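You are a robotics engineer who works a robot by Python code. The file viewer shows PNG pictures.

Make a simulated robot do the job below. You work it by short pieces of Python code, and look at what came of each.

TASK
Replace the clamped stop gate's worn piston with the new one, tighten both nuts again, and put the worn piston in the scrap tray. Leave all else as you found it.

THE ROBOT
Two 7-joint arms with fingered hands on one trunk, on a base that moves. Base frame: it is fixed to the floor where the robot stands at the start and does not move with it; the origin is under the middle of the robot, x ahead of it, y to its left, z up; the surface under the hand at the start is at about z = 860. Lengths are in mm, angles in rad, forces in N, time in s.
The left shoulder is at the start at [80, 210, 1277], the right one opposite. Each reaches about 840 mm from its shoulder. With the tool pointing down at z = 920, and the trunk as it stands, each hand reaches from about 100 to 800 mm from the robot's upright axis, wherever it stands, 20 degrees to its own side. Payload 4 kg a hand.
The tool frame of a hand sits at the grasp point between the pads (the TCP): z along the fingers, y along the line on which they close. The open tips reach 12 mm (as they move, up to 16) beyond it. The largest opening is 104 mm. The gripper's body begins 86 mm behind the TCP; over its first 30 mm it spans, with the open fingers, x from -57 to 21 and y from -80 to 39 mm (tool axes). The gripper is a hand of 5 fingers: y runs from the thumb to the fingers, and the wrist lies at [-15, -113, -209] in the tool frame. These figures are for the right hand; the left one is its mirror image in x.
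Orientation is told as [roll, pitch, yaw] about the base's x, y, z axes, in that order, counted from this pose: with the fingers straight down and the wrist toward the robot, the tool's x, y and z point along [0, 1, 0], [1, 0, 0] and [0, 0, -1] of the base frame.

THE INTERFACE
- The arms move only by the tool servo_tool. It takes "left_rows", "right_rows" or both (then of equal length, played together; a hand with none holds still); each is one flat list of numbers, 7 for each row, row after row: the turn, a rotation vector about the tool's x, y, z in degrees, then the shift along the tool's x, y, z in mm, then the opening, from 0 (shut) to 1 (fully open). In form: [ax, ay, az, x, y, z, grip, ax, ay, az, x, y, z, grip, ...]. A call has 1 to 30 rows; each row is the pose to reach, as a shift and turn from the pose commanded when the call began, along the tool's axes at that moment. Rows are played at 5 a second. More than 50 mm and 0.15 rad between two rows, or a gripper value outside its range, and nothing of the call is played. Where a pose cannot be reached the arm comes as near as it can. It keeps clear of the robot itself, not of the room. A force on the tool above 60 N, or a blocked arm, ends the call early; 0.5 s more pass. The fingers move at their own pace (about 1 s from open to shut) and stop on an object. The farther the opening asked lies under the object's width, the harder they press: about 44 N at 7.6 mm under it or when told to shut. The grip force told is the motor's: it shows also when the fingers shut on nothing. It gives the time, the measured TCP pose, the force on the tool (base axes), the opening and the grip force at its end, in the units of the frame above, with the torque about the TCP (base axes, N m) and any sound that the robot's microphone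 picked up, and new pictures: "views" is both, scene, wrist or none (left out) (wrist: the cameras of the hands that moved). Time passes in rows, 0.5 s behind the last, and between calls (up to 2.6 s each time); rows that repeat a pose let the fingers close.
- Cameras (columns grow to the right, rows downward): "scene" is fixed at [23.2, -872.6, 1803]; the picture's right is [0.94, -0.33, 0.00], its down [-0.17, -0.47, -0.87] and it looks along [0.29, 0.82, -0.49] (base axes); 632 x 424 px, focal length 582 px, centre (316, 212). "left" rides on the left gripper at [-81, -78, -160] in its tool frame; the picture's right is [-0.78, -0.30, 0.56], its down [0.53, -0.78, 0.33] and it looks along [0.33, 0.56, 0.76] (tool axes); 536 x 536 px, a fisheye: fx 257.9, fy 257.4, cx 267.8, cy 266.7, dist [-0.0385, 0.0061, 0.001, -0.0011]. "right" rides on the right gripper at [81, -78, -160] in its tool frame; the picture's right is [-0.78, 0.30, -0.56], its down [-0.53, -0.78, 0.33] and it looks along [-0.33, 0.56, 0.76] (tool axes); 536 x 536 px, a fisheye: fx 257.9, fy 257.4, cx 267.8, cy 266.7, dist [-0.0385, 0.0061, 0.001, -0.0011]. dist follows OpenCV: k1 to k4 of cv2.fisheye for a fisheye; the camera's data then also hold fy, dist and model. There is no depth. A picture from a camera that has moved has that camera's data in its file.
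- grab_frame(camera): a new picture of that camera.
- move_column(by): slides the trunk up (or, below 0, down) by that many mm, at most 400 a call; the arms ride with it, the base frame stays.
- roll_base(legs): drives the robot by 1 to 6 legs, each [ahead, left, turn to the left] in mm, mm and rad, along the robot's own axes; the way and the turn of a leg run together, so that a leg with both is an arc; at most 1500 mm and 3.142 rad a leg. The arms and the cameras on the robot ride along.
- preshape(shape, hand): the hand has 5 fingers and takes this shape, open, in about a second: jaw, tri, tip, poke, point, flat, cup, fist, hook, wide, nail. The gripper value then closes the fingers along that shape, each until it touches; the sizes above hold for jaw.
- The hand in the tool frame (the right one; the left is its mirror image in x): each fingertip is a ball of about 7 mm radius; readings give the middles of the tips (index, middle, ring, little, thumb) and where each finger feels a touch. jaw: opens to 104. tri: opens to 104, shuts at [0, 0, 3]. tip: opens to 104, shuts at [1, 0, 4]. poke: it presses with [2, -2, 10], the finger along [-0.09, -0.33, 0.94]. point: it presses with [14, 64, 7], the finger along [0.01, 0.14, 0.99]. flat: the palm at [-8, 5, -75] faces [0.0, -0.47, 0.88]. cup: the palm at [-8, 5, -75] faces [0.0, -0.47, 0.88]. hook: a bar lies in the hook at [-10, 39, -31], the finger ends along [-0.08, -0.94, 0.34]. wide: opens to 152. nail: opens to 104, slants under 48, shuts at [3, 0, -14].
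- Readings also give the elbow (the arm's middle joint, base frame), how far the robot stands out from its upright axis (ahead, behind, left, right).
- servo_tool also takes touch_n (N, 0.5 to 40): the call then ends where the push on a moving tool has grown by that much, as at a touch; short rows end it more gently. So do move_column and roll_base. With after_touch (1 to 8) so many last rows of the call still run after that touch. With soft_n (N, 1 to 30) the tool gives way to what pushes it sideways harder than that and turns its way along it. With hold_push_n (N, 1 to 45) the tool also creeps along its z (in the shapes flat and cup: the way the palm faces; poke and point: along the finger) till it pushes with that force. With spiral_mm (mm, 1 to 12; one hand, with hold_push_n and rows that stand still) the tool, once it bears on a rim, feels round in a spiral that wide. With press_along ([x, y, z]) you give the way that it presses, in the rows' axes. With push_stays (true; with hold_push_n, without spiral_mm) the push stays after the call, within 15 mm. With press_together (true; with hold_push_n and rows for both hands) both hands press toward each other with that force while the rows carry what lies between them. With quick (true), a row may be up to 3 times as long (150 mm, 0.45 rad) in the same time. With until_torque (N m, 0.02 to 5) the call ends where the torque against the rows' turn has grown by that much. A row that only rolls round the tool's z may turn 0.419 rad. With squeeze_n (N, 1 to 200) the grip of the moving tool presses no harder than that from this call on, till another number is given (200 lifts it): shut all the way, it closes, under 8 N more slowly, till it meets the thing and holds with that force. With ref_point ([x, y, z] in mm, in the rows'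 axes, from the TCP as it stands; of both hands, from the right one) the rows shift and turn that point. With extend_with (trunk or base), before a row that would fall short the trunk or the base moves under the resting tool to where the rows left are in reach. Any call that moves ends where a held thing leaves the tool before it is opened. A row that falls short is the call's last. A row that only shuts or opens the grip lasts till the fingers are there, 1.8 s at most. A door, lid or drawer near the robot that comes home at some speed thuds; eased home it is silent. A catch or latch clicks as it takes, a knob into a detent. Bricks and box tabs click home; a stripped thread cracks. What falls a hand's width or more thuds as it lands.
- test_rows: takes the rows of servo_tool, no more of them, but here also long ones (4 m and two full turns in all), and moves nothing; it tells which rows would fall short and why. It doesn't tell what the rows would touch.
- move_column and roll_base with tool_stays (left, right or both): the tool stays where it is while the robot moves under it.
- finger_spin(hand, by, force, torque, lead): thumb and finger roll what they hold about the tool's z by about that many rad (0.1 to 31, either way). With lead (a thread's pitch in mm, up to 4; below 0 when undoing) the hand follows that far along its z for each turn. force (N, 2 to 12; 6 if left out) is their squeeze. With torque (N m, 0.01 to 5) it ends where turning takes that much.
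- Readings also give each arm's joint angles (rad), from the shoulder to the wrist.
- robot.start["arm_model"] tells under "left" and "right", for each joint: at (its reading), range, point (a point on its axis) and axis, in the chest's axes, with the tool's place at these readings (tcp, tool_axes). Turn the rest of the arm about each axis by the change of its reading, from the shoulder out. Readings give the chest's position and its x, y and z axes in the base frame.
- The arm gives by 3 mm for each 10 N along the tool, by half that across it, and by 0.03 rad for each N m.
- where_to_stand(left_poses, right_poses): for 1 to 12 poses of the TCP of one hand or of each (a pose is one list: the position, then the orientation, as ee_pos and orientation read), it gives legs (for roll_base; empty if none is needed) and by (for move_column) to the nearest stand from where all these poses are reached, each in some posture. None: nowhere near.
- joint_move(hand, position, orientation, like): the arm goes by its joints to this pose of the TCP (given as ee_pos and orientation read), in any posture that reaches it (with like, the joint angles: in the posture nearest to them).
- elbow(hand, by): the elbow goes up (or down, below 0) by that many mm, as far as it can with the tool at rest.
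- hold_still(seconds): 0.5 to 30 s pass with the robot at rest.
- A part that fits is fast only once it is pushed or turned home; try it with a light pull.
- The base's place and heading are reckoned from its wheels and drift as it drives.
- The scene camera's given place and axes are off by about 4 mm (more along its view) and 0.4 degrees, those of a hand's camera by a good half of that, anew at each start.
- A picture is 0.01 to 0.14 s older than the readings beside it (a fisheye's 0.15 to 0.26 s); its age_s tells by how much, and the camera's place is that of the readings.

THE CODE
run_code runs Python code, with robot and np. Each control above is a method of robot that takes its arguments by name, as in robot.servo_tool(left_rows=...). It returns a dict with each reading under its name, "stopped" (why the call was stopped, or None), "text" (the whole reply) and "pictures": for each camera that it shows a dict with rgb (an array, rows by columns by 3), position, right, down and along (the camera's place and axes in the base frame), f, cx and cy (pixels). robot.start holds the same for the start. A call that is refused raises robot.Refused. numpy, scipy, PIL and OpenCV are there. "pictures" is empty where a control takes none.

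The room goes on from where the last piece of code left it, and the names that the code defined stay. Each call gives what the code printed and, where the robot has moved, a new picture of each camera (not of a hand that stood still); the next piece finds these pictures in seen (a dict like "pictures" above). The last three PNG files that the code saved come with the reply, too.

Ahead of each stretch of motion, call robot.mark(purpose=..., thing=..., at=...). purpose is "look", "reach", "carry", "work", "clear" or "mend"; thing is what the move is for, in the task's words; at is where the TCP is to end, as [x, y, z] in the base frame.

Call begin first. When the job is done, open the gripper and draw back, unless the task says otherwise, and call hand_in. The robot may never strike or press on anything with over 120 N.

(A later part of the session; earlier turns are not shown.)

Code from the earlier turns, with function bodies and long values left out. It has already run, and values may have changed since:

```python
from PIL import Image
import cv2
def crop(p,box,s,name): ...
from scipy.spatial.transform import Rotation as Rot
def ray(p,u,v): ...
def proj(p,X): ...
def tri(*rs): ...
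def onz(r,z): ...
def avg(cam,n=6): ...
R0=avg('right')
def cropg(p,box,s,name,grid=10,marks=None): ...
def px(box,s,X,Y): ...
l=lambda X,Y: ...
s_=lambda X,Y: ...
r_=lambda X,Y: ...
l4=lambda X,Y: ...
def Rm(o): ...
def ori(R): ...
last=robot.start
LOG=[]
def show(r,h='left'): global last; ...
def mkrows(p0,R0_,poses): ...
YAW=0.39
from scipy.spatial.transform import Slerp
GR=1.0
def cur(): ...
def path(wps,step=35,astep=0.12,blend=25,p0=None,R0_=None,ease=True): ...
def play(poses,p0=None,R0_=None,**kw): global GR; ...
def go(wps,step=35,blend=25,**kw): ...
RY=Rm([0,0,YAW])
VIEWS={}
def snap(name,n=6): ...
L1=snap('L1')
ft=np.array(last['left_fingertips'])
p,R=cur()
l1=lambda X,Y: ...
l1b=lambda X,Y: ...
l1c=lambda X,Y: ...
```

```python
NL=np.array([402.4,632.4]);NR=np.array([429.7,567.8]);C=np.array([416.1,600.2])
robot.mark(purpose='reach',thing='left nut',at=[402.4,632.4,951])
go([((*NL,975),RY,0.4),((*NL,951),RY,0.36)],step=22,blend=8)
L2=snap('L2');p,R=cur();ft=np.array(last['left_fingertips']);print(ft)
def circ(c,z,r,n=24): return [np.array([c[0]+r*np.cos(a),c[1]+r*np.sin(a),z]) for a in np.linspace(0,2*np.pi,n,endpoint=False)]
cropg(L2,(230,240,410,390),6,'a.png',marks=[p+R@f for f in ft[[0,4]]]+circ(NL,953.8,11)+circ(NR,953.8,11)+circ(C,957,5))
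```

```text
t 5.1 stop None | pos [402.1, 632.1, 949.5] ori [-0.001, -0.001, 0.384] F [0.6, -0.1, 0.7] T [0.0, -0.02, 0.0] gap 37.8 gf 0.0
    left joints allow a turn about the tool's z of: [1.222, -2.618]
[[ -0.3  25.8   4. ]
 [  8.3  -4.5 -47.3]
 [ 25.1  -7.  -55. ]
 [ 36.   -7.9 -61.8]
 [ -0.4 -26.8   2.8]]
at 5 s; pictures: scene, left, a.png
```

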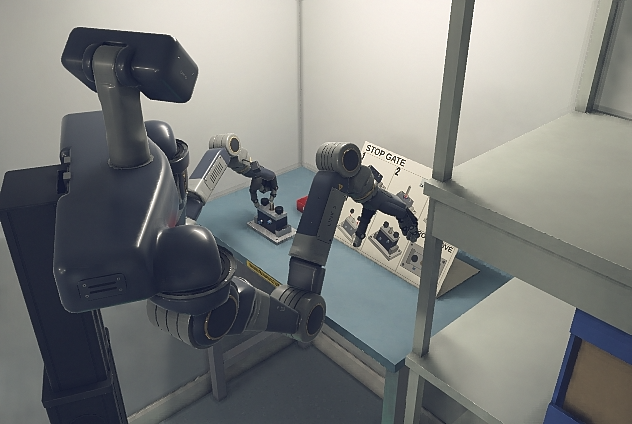

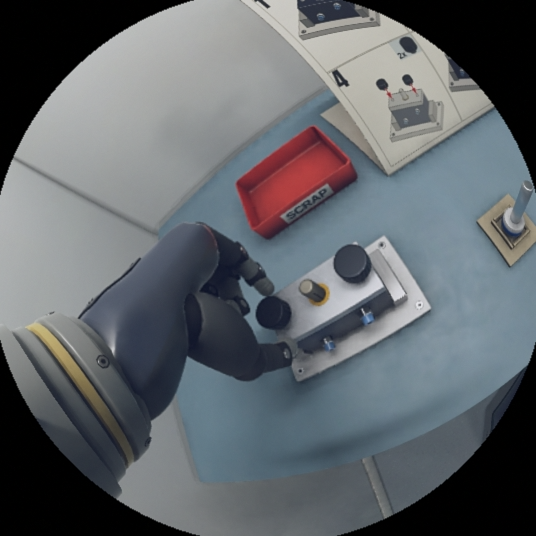

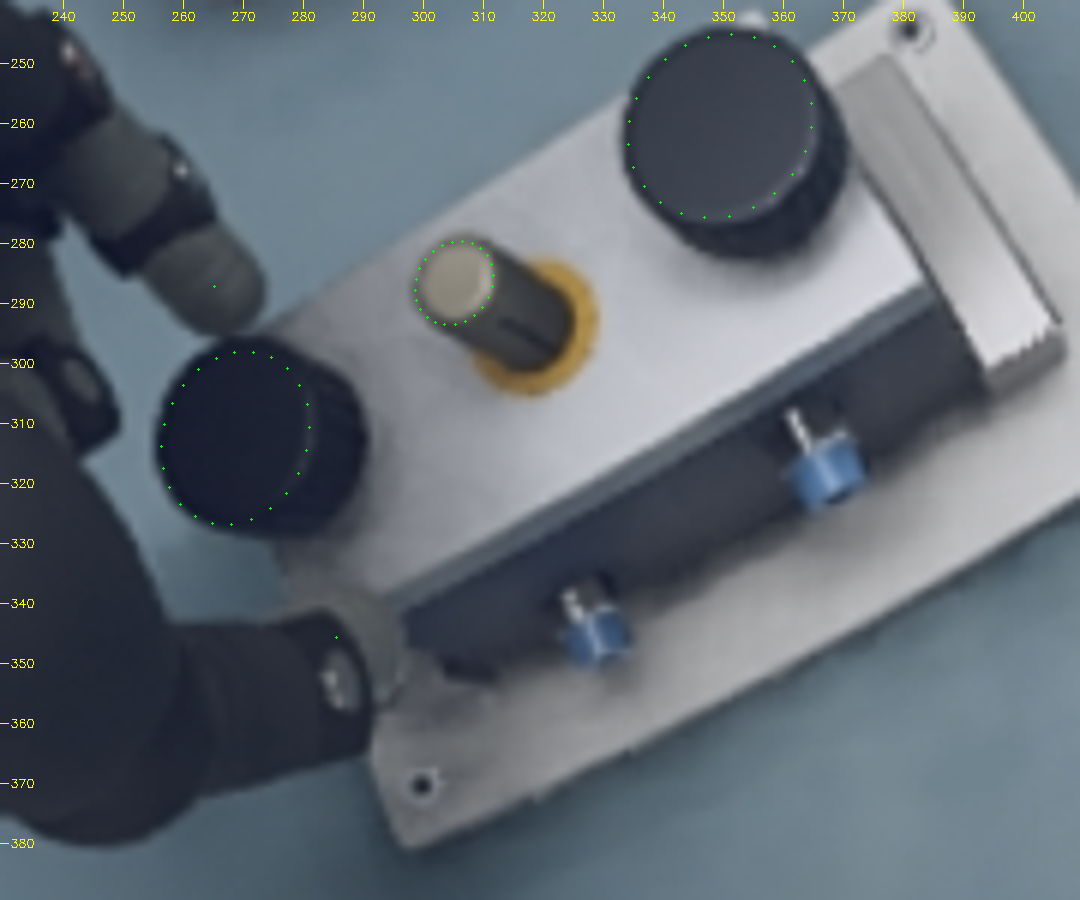

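```python
robot.mark(purpose='work',thing='left nut',at=[402.4,632.4,952])
r=show(robot.finger_spin(hand='left',by=-12.6,force=8,torque=1.0,lead=-1.0))
print(r['text'])
L3=snap('L3');p,R=cur();ft=np.array(last['left_fingertips'])
cropg(L3,(230,240,410,390),6,'a.png',marks=[p+R@f for f in ft[[0,4]]]+circ(NL,953.8,11)+circ(NR,953.8,11)+circ(C,957,5))
```

```text
t 69.4 stop None | pos [404.7, 633.9, 956.0] ori [0.012, -0.012, 2.652] F [0.7, 0.8, 0.8] T [0.02, 0.02, -0.02] gap 28.1 gf 0.1
    left_mean force: [0.08, 0.0, 0.05]
    fingers rolled: -11.711
    strokes: 6
clock: 69.4
left_ee_pos: [404.7, 633.9, 956.0]
left_orientation: [0.012, -0.012, 2.652]
left_wrist_force: [0.7, 0.8, 0.8]
left_mean force: [0.08, 0.0, 0.05]
left_torque: [0.02, 0.02, -0.02]
left_finger_gap: 28.1
left_grip_force: 0.1
left_shape: tip
left_fingertips: [[-0.2, 22.3, 3.6], [8.3, -4.5, -47.3], [25.0, -6.8, -56.0], [37.7, -8.1, -63.0], [0.2, -23.4, 2.7]]
left_joint angles: [0.665, 1.063, 0.133, 0.621, -0.759, -1.869, 1.77]
left_elbow: [279.2, 368.2, 1115.9]
right_ee_pos: [520.3, 72.0, 1127.5]
right_orientation: [-0.004, 0.002, 0.0]
right_wrist_force: [0.5, 0.7, -0.6]
right_mean force: [-0.08, 0.16, 0.08]
right_torque: [-0.01, 0.03, 0.0]
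right_finger_gap: 103.8
right_grip_force: 0.1
right_shape: jaw
right_fingertips: [[5.6, 58.0, 2.9], [-11.1, 59.5, 3.6], [-27.8, 59.6, 0.2], [-43.0, 56.8, -18.6], [0.4, -59.0, 1.7]]
right_joint angles: [-0.635, 0.995, -0.079, 1.447, -0.351, -1.902, 0.485]
right_elbow: [275.0, -69.5, 1095.6]
trunk travel left (down, up): [-652.0, 188.0]
robot x, y, heading: [-2.5, -1.0, -0.001]
stands out: [597.0, 270.0, 673.0, 298.0]
chest position: [4.0, 2.3, 1277.5]
chest axes: [[1.0, 0.0, -0.0028], [0.0, 1.0, -0.0019], [0.0028, 0.0019, 1.0]]
fingers rolled: -11.711
strokes: 6
at 69 s; pictures: scene, left, a.png
```

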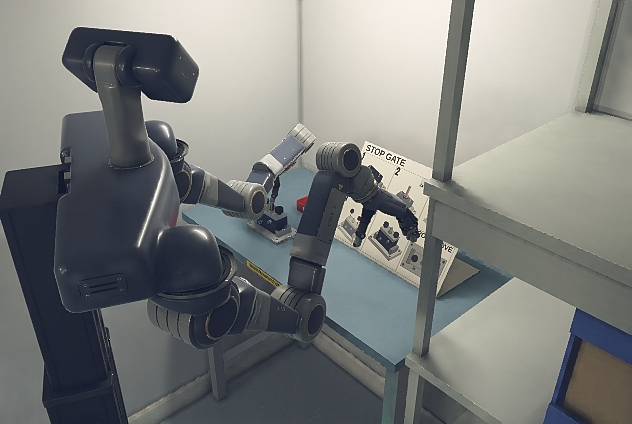

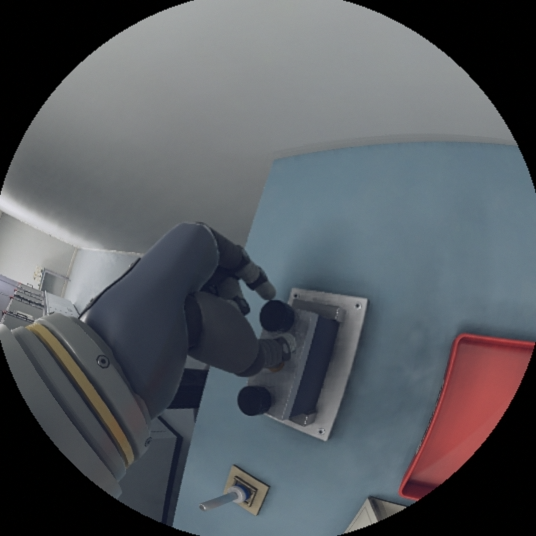

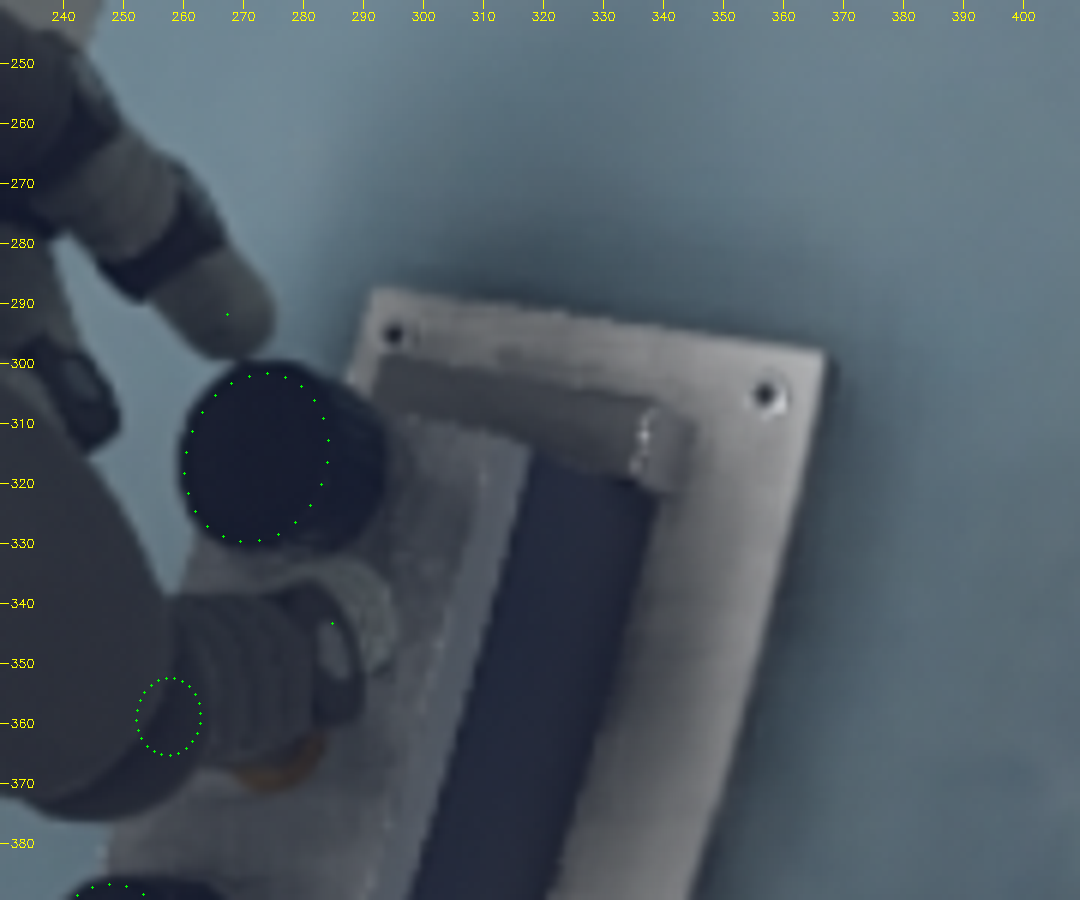

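```python
def enh(p,gamma=0.55):
    q=dict(p); q['rgb']=(255*(p['rgb']/255.)**gamma).clip(0,255).astype(np.uint8); 
    a=q['rgb'].astype(float); q['rgb']=((a-50)*1.5).clip(0,255).astype(np.uint8); return q
L3=snap('L3',12)
cropg(enh(L3),(225,275,385,450),6,'a.png',marks=circ(NL,953.8,12)+circ(NR,953.8,12))
S3=avg('scene',8)
cropg(S3,(235,175,315,255),12,'b.png')
```

```text
at 69 s; pictures: a.png, b.png
```

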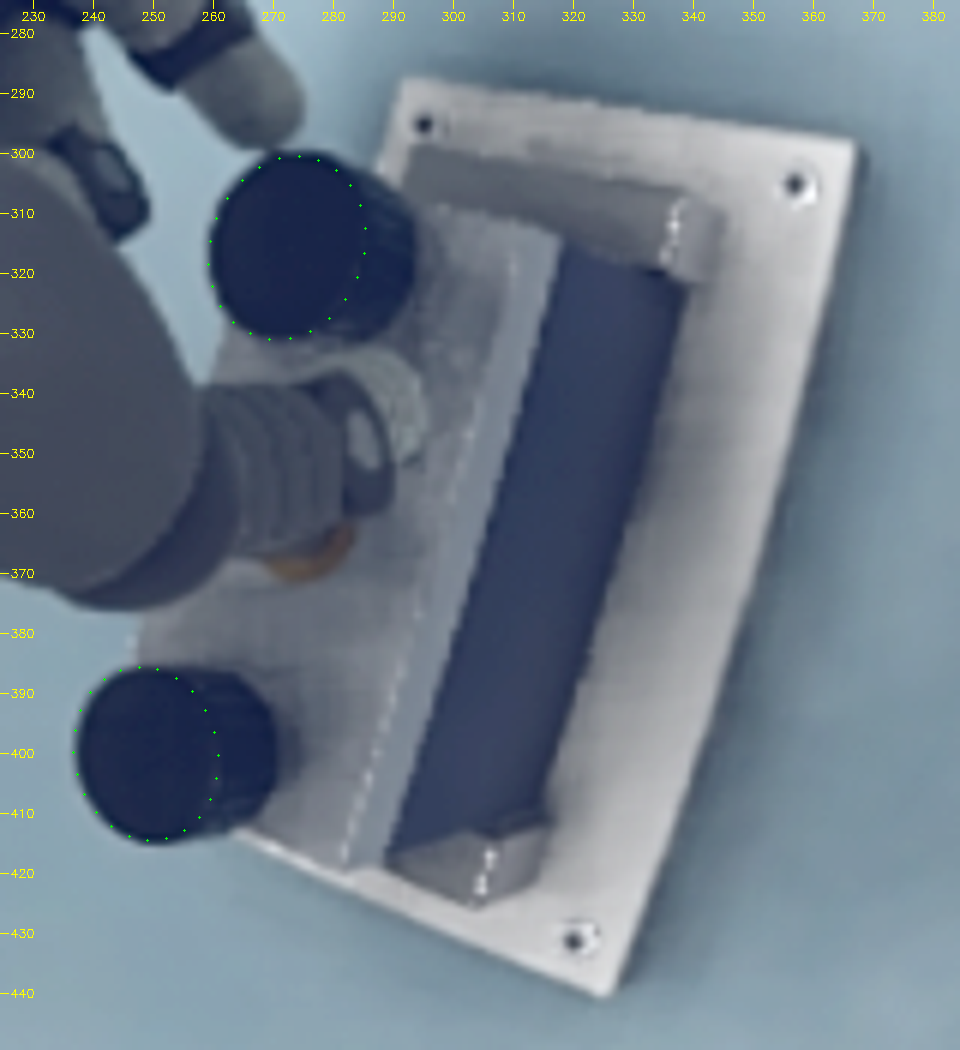

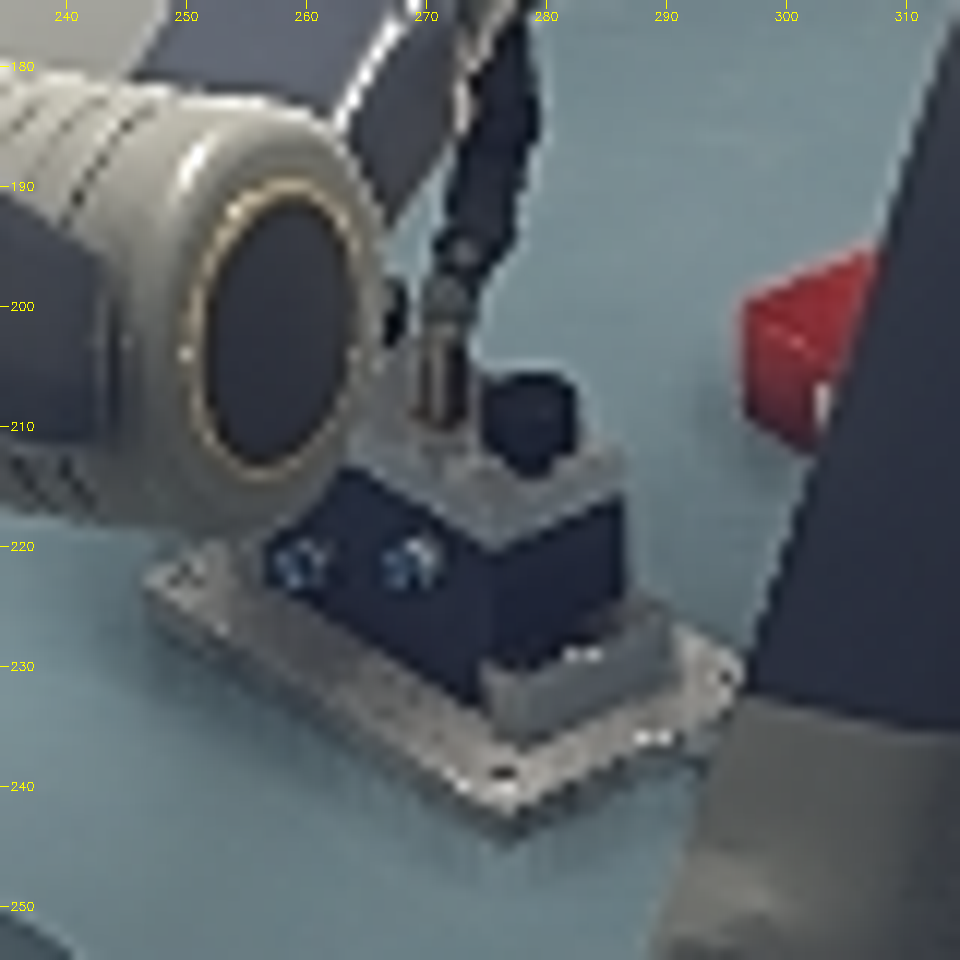

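```python
robot.mark(purpose='mend',thing='left nut',at=[402.4,632.4,950.5])
p,R=cur(); y0=last['left_orientation'][2]
poses=[((*NL,963),Rm([0,0,y0]),0.30),((*NL,971),Rm([0,0,y0-0.1]),0.32)]
for y in np.linspace(y0-0.1,YAW+0.12,7)[1:]: poses.append(((*NL,971),Rm([0,0,y]),0.32))
poses+=[((*NL,965),RY,0.32),((*NL,956),RY,0.32),((*NL,950.5),RY,0.32)]
print(robot.test_rows(left_rows=mkrows(p,R,poses))['text'])
play(poses)
L4=snap('L4',10);p,R=cur();ft=np.array(last['left_fingertips']);print(ft,last['left_joint angles'])
cropg(enh(L4),(230,230,410,390),6,'a.png',marks=circ(NL,953.8,12)+circ(NR,953.8,12)+circ(C,957,5))
cropg(enh(L2),(230,230,410,390),6,'b.png',marks=circ(NL,953.8,12)+circ(NR,953.8,12)+circ(C,957,5))
```

```text
every row is in reach
left fingertips at the last pose, as now bent (base frame): [[422.0, 640.0, 946.0], [395.0, 638.0, 997.0], [386.0, 652.0, 1006.0], [380.0, 663.0, 1013.0], [381.0, 623.0, 947.0]]
t 71.9 stop None | pos [401.8, 632.8, 951.3] ori [0.003, -0.002, 0.389] F [-1.0, -0.1, -1.3] T [0.01, 0.02, 0.0] gap 30.6 gf 0.1
    left joints allow a turn about the tool's z of: [1.222, -2.618]
[[ -0.1  23.8   4. ]
 [  9.2  -3.  -47. ]
 [ 24.9  -7.3 -54.7]
 [ 35.9  -9.1 -61.1]
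 [  0.5 -25.3   3.1]] [1.066, 0.674, 0.023, 1.286, 0.387, -1.438, -0.648]
at 72 s; pictures: scene, left, a.png, b.png
```

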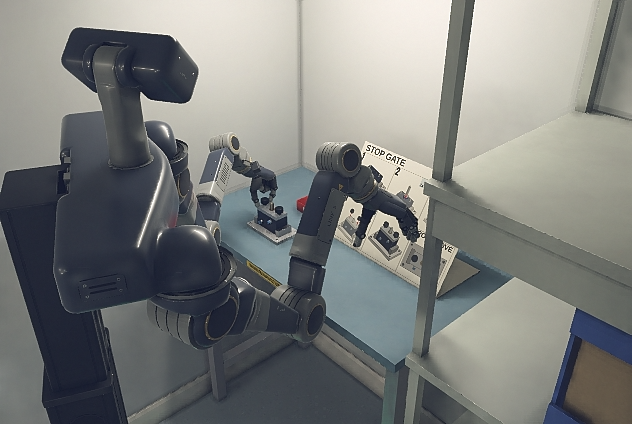

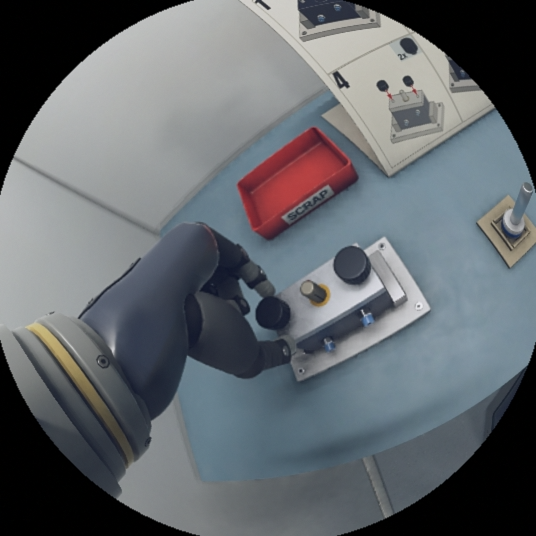

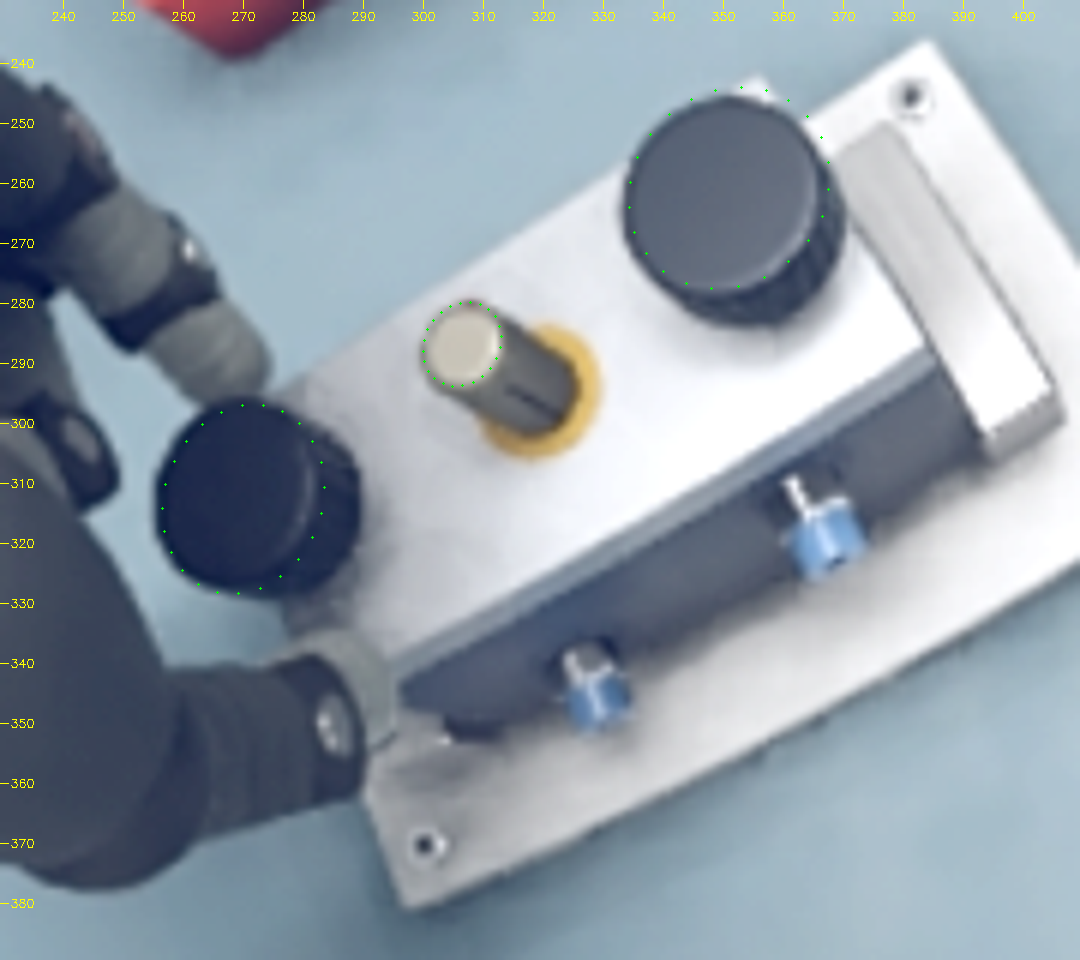

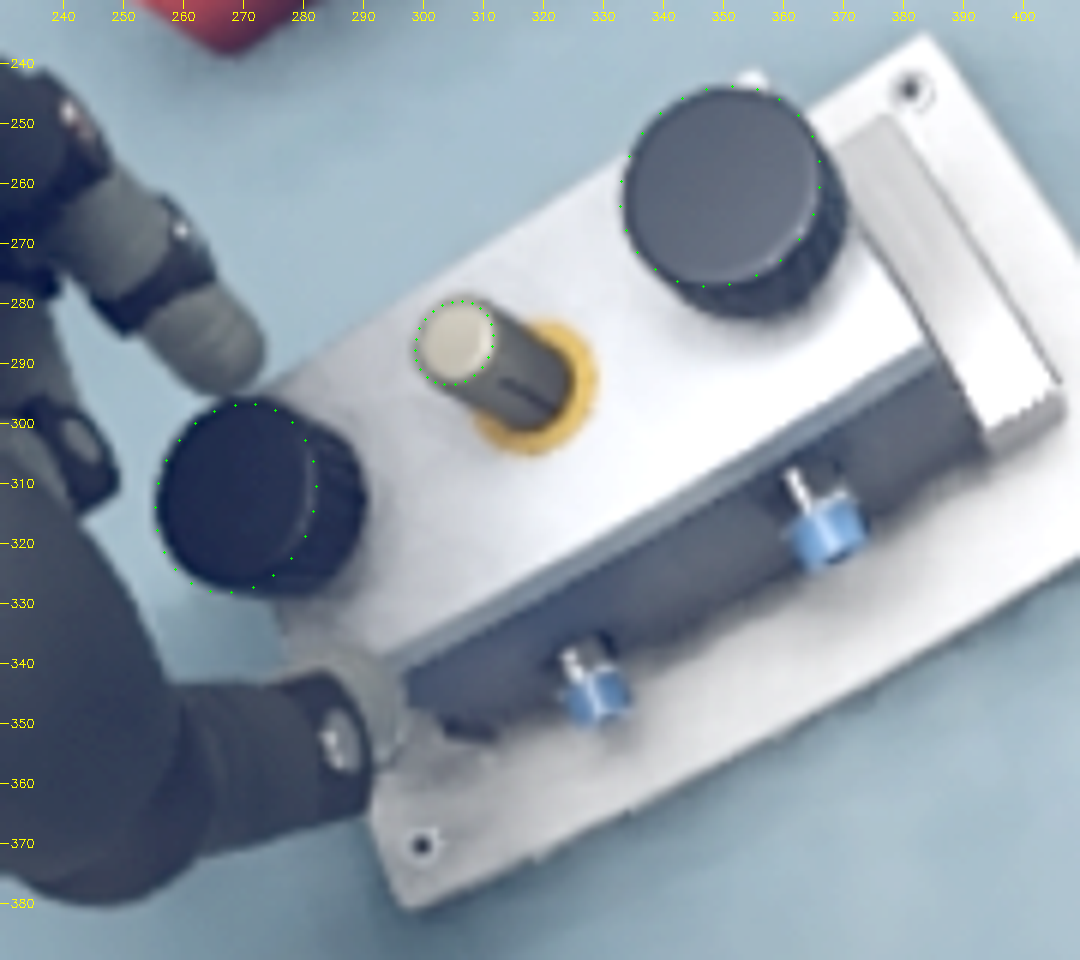

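```python
robot.mark(purpose='work',thing='left nut',at=[402.4,632.4,956])
r=show(robot.finger_spin(hand='left',by=-0.8,force=6,lead=-1.0))
print(r['left_fingertips'])
```

```text
t 78.7 stop None | pos [403.8, 631.3, 950.3] ori [-0.004, 0.0, 1.185] F [-0.2, 0.0, 0.6] T [-0.02, -0.01, -0.02] gap 26.1 gf 0.1
    left_mean force: [0.05, -0.07, 0.06]
    fingers rolled: -0.803
    strokes: 1
[[0.2, 21.0, 3.8], [8.3, -4.4, -47.7], [24.9, -7.3, -54.7], [36.5, -8.1, -61.7], [-0.6, -20.8, 3.0]]
at 79 s; pictures: scene, left
```

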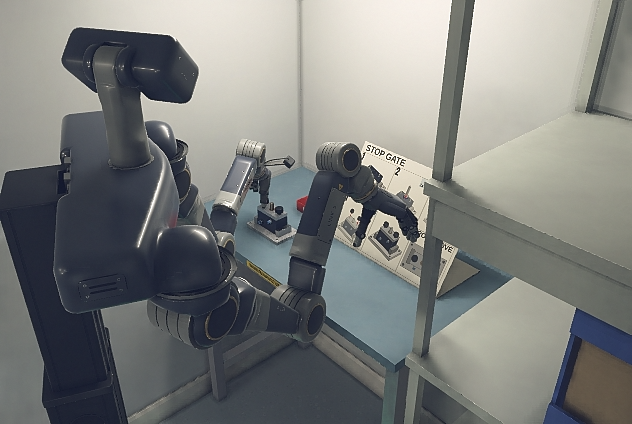

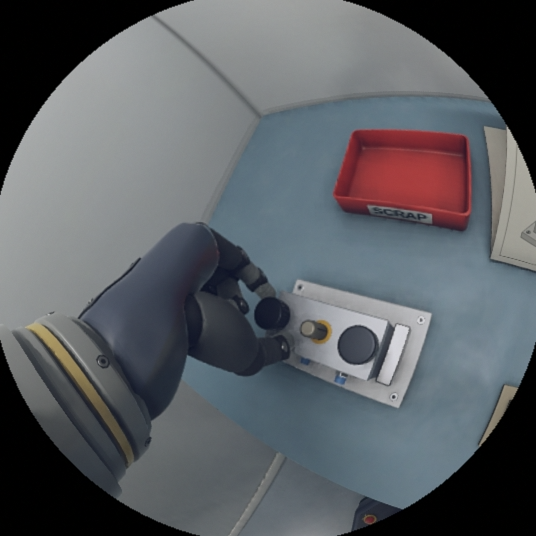

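```python
# rectify the card from several views
bl=np.array([571,524.5,860.]); 
def sheet_view(p,O,ex,ey,W,H,s):
    u,v=np.meshgrid(np.arange(W*s)/s,np.arange(H*s)/s)
    X=O+u[...,None]*ex+v[...,None]*ey
    q=proj(p,X).astype(np.float32)
    return cv2.remap(p['rgb'],q[...,0],q[...,1],cv2.INTER_CUBIC)
tl=np.array(tri(l4(50,338),ray(L1,263.5,24.5))[0]); print(tl)
ex=np.array([np.sin(.375),-np.cos(.375),0]); ey=bl-tl; ey-=ex*(ey@ex); Hh=np.linalg.norm(ey); ey/=Hh; print(Hh,ey)
a=sheet_view(L1,tl+ey*40,ex,ey,150,130,6); b=sheet_view(R0,tl+ey*40+ex*140,ex,ey,280,130,4)
Image.fromarray(a).save('a.png');Image.fromarray(b).save('b.png')
Image.fromarray(sheet_view(L2,tl+ey*160,ex,ey,280,140,4)).save('c.png')
```

```text
[ 708.3  578.3 1124.4]
302.7425276664304 [-0.45324496 -0.17840926 -0.87334938]
at 79 s; pictures: a.png, b.png, c.png
```

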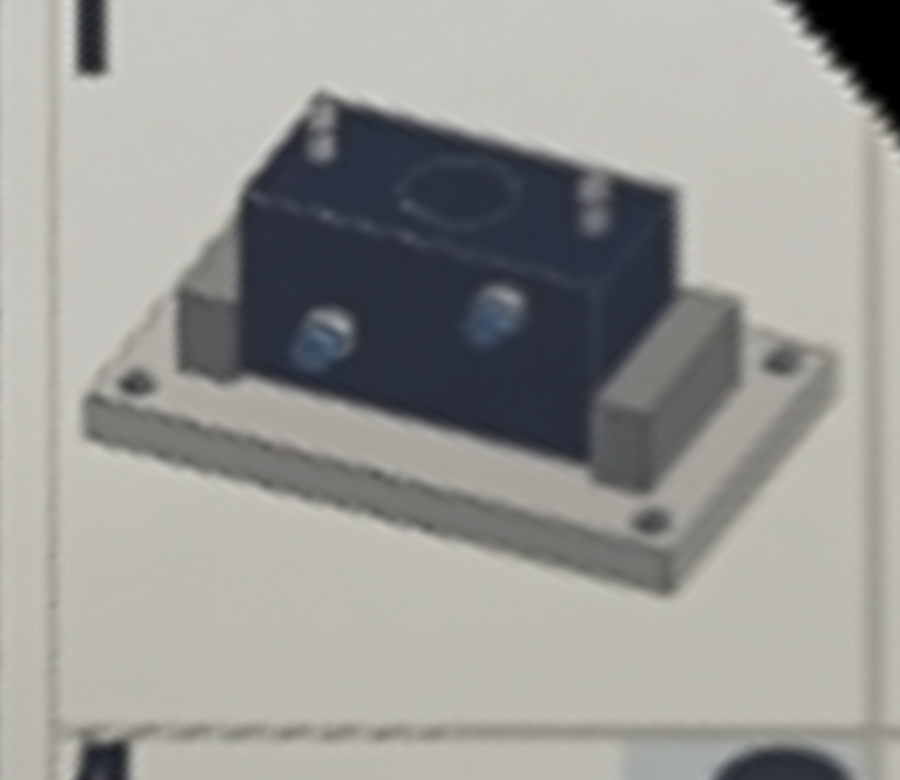

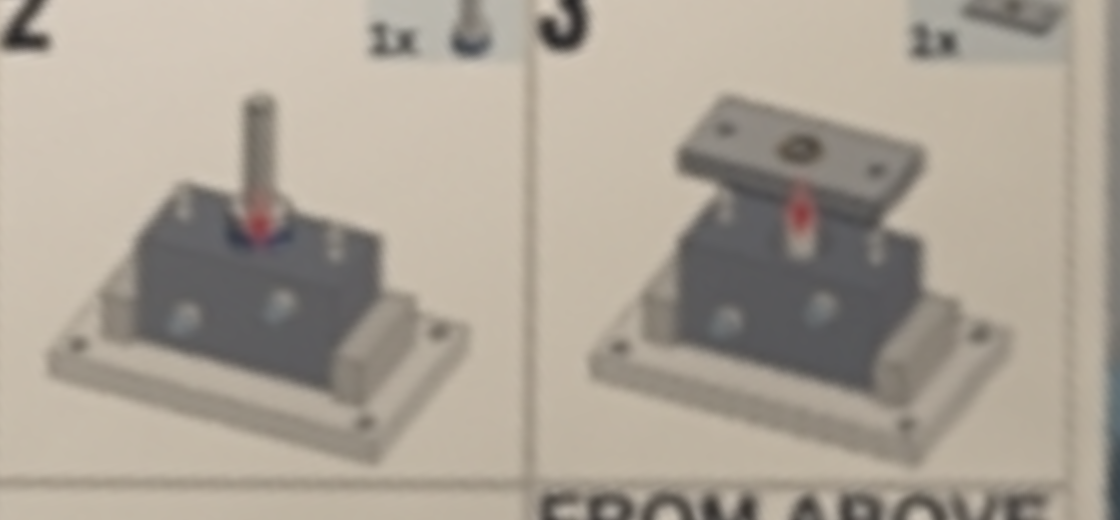

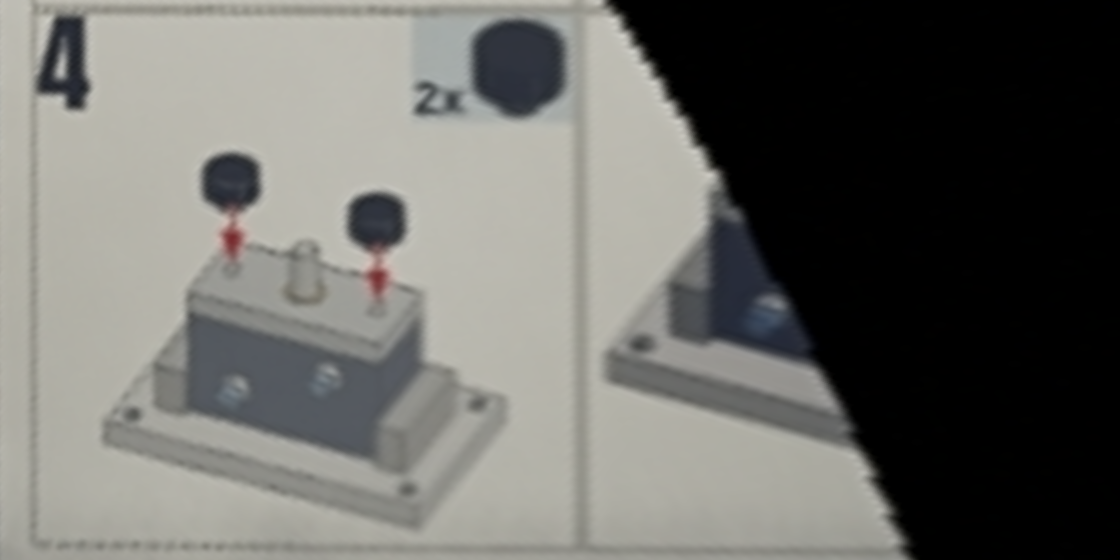

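```python
CP,CR=cur()   # tracked commanded pose
def brief(r):
    global last
    last=r; LOG.append(r)
    ex=[ln for ln in r['text'].split('\n') if not ln.startswith(('clock','left_','right_','trunk','robot x','stands','chest','left joints')) or ('touch' in ln and not ln.startswith('right'))]
    print('t',r['clock'],r['stopped'],r['left_ee_pos'],r['left_orientation'],'F',r.get('left_mean force',r['left_wrist_force']),'T',r['left_torque'],'gap',r['left_finger_gap'],'gf',r['left_grip_force'],'err',(np.array(r['left_ee_pos'])-CP).round(1),ex)
    return r
def run(poses,**kw):
    global CP,CR,GR
    r=robot.servo_tool(left_rows=mkrows(CP,CR,poses),**kw)
    GR=poses[-1][2]
    if r['stopped'] or kw.get('hold_push_n') or kw.get('soft_n'):
        CP=np.array(r['left_ee_pos'],float);CR=Rm(r['left_orientation'])
    else: CP=np.array(poses[-1][0],float);CR=poses[-1][1]
    return brief(r)
def Y(y): return Rm([0,0,y])
def rolls(p,y0,y1,g,mx=0.41):
    n=int(np.ceil(abs(y1-y0)/mx-1e-6)); return [(p,Y(y),g) for y in np.linspace(y0,y1,n+1)[1:]]
LO,HI=-0.62,1.42
GO,GC=0.285,0.17
def undo_stroke(c,z,pull=2.5,first=False):
    y0=ori(CR)[2]; p=np.array([*c,z])
    poses=[]
    if first: poses+=[(p,Y(y0-0.13),GO)]; y0-=0.13
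    else: poses+=[(CP,CR,GO),(p,Y(y0-0.13),GO)]; y0-=0.13
    poses+=rolls(p,y0,LO,GO)+[(p,Y(LO),GC)]+rolls(p,LO,HI,GC)
    q=p+[0,0,pull]
    poses+=[(q,Y(HI),GC)]*3
    return run(poses,squeeze_n=12)
robot.mark(purpose='work',thing='left nut',at=[402.4,632.4,954])
zc=951.5
r=undo_stroke(NL,zc,first=True)
print(r['text'])
```

```text
t 82.5 None [403.6, 632.8, 953.3] [-0.001, -0.005, 1.423] F [3.06, -1.0, -2.78] T [-0.01, 0.0, -0.01] gap 19.9 gf 12.4 err [ 1.2  0.4 -0.7] ['left_touch: [[0.3, 11.7, 3.1], -, -, -, [-1.1, -10.8, 1.5]]']
clock: 82.5
left_ee_pos: [403.6, 632.8, 953.3]
left_orientation: [-0.001, -0.005, 1.423]
left_wrist_force: [3.8, -0.8, -2.6]
left_mean force: [3.06, -1.0, -2.78]
left_torque: [-0.01, 0.0, -0.01]
left_finger_gap: 19.9
left_grip_force: 12.4
left_shape: tip
left_fingertips: [[0.0, 16.1, 3.4], [7.9, -3.8, -58.0], [25.3, -5.0, -65.4], [37.3, -4.8, -70.7], [-0.8, -15.8, 3.5]]
left_touch: [[0.3, 11.7, 3.1], -, -, -, [-1.1, -10.8, 1.5]]
left_joint angles: [0.749, 0.625, 0.112, 1.379, -0.396, -1.428, 0.508]
left_elbow: [197.7, 316.0, 1021.8]
right_ee_pos: [520.4, 72.4, 1127.4]
right_orientation: [-0.004, 0.002, 0.0]
right_wrist_force: [0.3, -0.8, 0.3]
right_mean force: [0.25, 0.18, -0.02]
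right_torque: [-0.01, 0.01, -0.02]
right_finger_gap: 103.8
right_grip_force: 0.1
right_shape: jaw
right_fingertips: [[5.6, 58.0, 2.9], [-11.1, 59.5, 3.6], [-27.8, 59.6, 0.2], [-43.0, 56.8, -18.6], [0.4, -59.0, 1.7]]
right_joint angles: [-0.635, 0.997, -0.079, 1.447, -0.353, -1.904, 0.485]
right_elbow: [277.4, -68.8, 1093.4]
left joints allow a turn about the tool's z of: [2.269, -1.571]
trunk travel left (down, up): [-652.0, 188.0]
robot x, y, heading: [-2.5, -1.0, -0.001]
stands out: [597.0, 270.0, 677.0, 298.0]
chest position: [3.5, 2.7, 1276.4]
chest axes: [[1.0, -0.0001, -0.0031], [0.0001, 1.0, -0.002], [0.0031, 0.002, 1.0]]
at 83 s; pictures: scene, left
```

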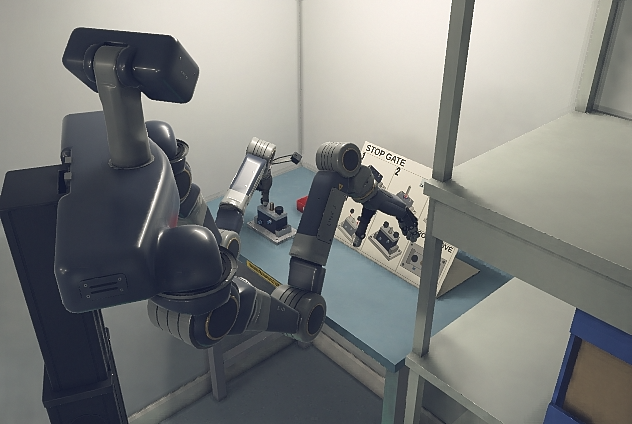

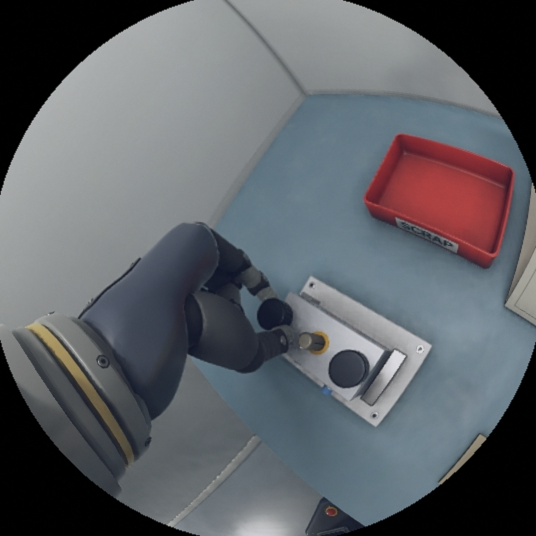

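```python
L5=snap('L5',8);p,R=cur();ft=np.array(last['left_fingertips'])
cropg(enh(L5),(240,270,380,400),8,'a.png',marks=circ(NL,956.3,12)+circ(NL,942.3,12)+circ(NR,953.8,12)+circ(NR,939.8,12)+circ(C,957,5)+[p+R@f for f in ft[[0,4]]])
```

```text
at 83 s; pictures: a.png
```

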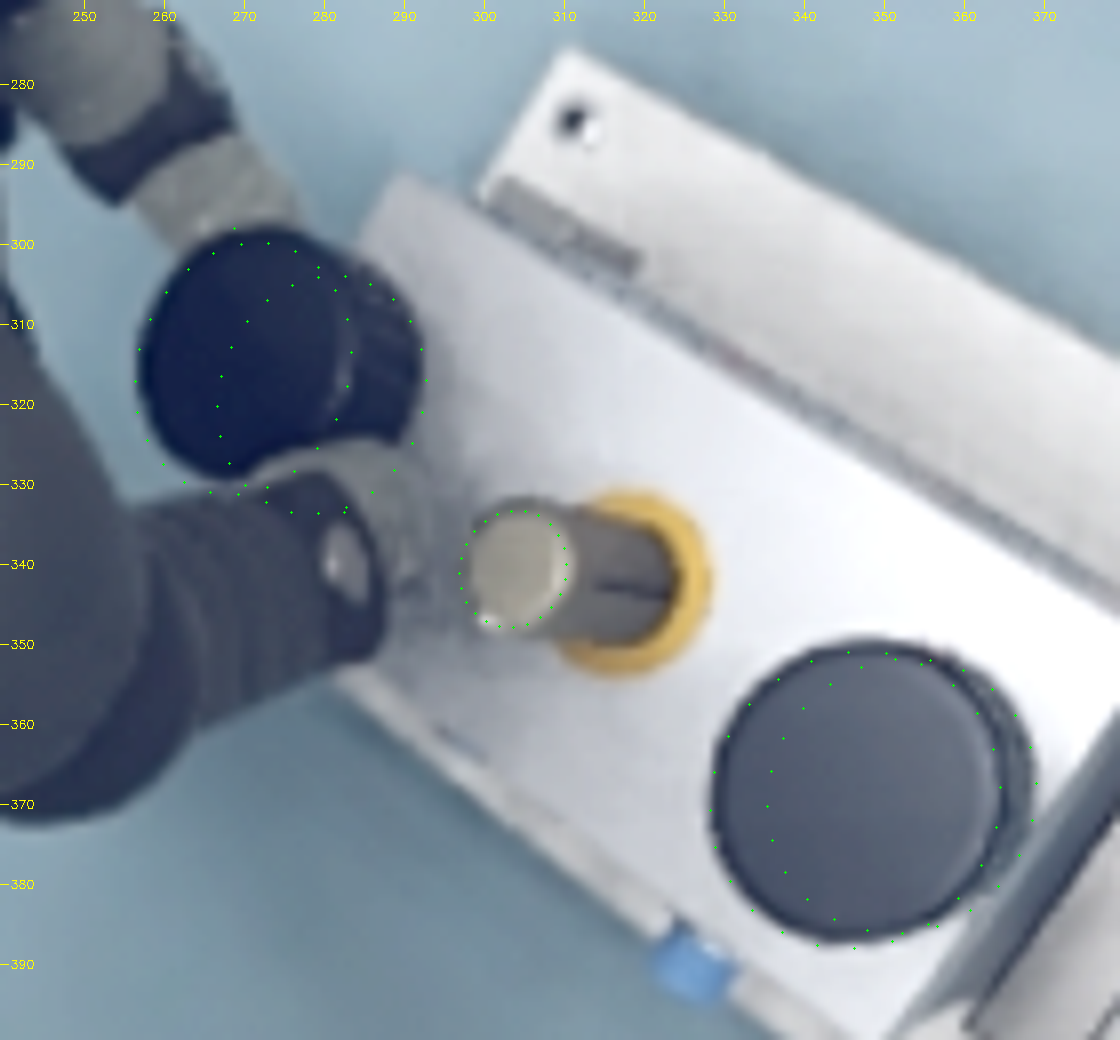

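```python
for i in range(6):
    zc+=0.35
    r=undo_stroke(NL,zc)
    if r['stopped'] or abs(r['left_mean force'][2])<1.0: break
L6=snap('L6',8);p,R=cur();ft=np.array(last['left_fingertips'])
cropg(enh(L6),(240,270,380,400),8,'a.png',marks=circ(NL,zc+4.8,12)+circ(NR,953.8,12)+circ(C,957,5)+[p+R@f for f in ft[[0,4]]])
```

```text
t 87.8 None [402.9, 633.7, 952.7] [0.002, -0.007, 1.425] F [2.58, 1.2, -2.65] T [0.02, -0.03, -0.01] gap 22.6 gf 12.0 err [ 0.5  1.3 -1.6] ['left_touch: [[-1.0, 11.3, 4.6], -, -, -, [0.4, -11.6, 2.6]]']
t 92.9 None [405.1, 633.3, 955.2] [-0.001, -0.009, 1.427] F [4.32, 0.75, -2.14] T [0.01, 0.0, -0.02] gap 20.5 gf 11.7 err [2.7 0.9 0.5] ['left_touch: [[-0.4, 11.6, 3.9], -, -, -, [-2.0, -11.4, 2.2]]']
t 98.1 None [403.5, 632.8, 954.1] [-0.003, -0.007, 1.427] F [2.93, -0.93, -2.36] T [-0.01, -0.04, -0.02] gap 20.7 gf 12.2 err [ 1.1  0.4 -1. ] ['left_touch: [[-1.1, 12.1, 3.3], -, -, -, [0.1, -10.4, 3.5]]']
t 103.1 None [404.1, 633.0, 954.4] [0.004, -0.003, 1.426] F [3.11, -1.38, -2.3] T [-0.01, 0.0, -0.01] gap 22.5 gf 12.0 err [ 1.7  0.6 -1. ] ['left_touch: [[-0.3, 13.4, 3.2], -, -, -, [-1.2, -11.4, 2.7]]']
t 108.6 None [402.1, 632.3, 955.7] [0.004, -0.004, 1.421] F [1.5, -1.44, -2.46] T [0.0, -0.02, -0.02] gap 21.5 gf 11.7 err [-0.3 -0.1 -0.1] ['left_touch: [[-1.2, 11.9, 3.8], -, -, -, [-1.0, -11.1, 1.8]]']
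t 114.0 None [401.5, 633.1, 956.9] [-0.002, -0.008, 1.422] F [1.71, -0.99, -1.02] T [0.01, -0.01, 0.01] gap 22.2 gf 11.6 err [-0.9  0.7  0.8] ['left_touch: [[-0.2, 11.6, 2.6], -, -, -, [-1.6, -10.7, 1.6]]']
at 114 s; pictures: scene, left, a.png
```

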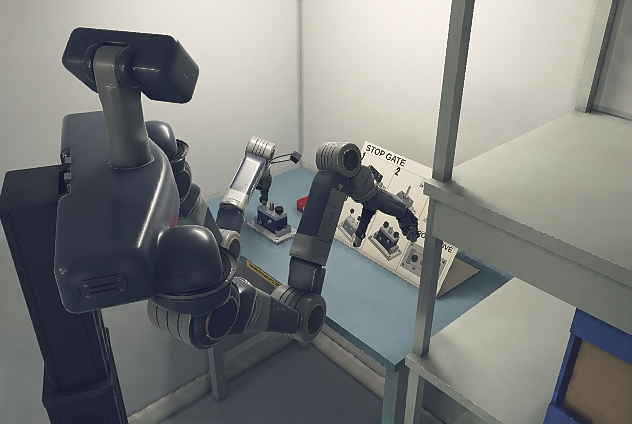

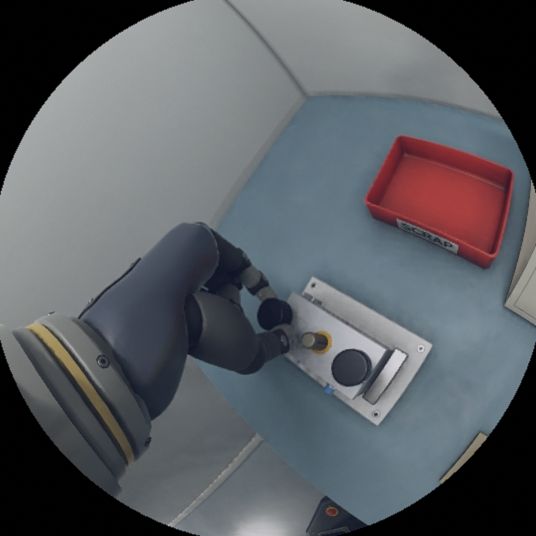

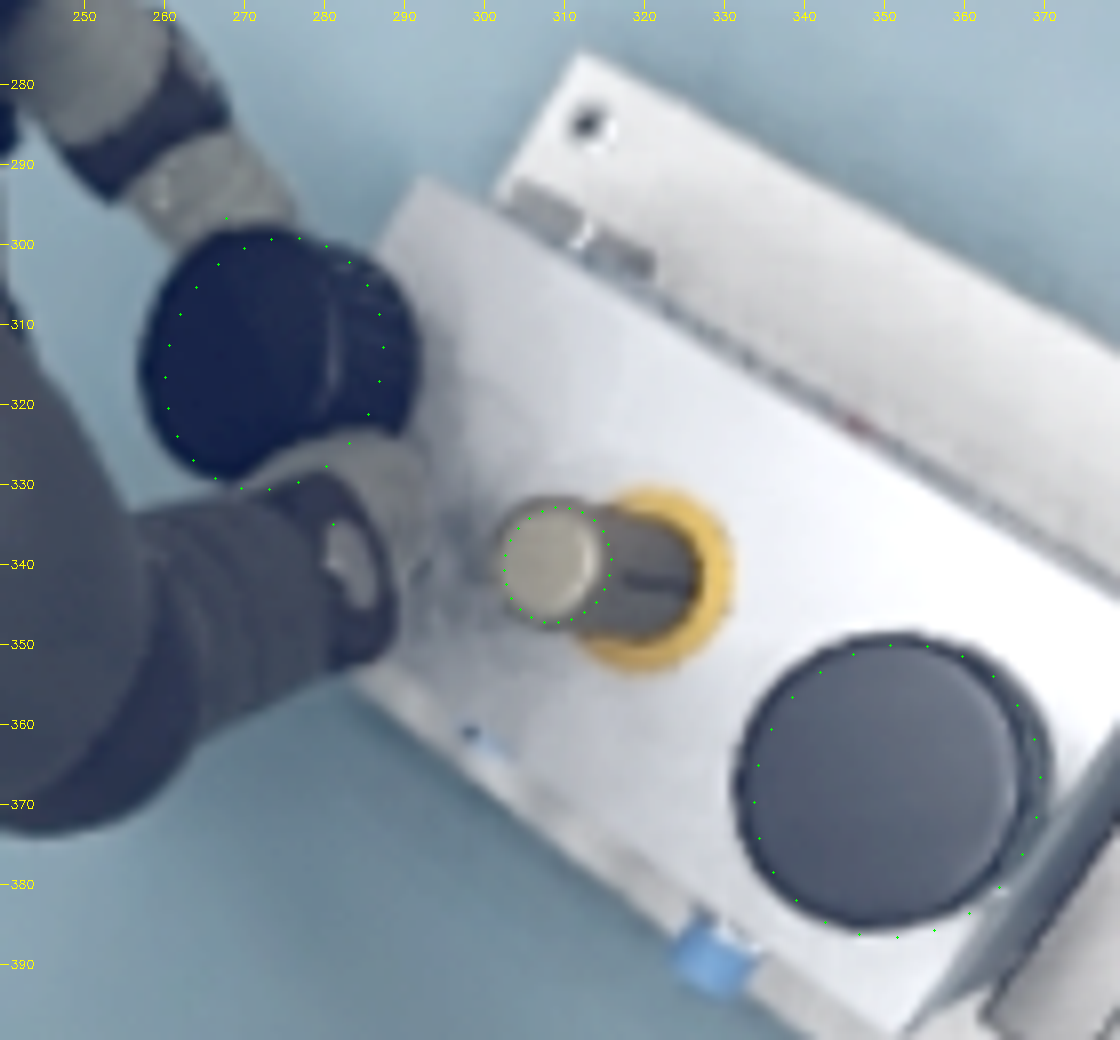

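```python
robot.mark(purpose='carry',thing='left nut',at=[375,707,880])
p=CP.copy()
r=run([(p+[0.4,-0.2,dz],CR,GC) for dz in (3,7,12,16)],touch_n=3.5)
L7=snap('L7',8);p,R=cur()
cropg(enh(L7),(240,270,380,400),8,'a.png',marks=circ(NL,932,3)+circ(NL,938,3))
```

```text
t 115.2 None [401.2, 632.6, 972.7] [0.002, -0.006, 1.425] F [0.8, 0.6, 0.5] T [0.0, 0.0, 0.0] gap 22.2 gf 11.8 err [-1.6  0.4  0.6] ['left_touch: [[-0.1, 12.2, 3.3], -, -, -, [-0.8, -11.1, 2.0]]']
at 115 s; pictures: scene, left, a.png
```

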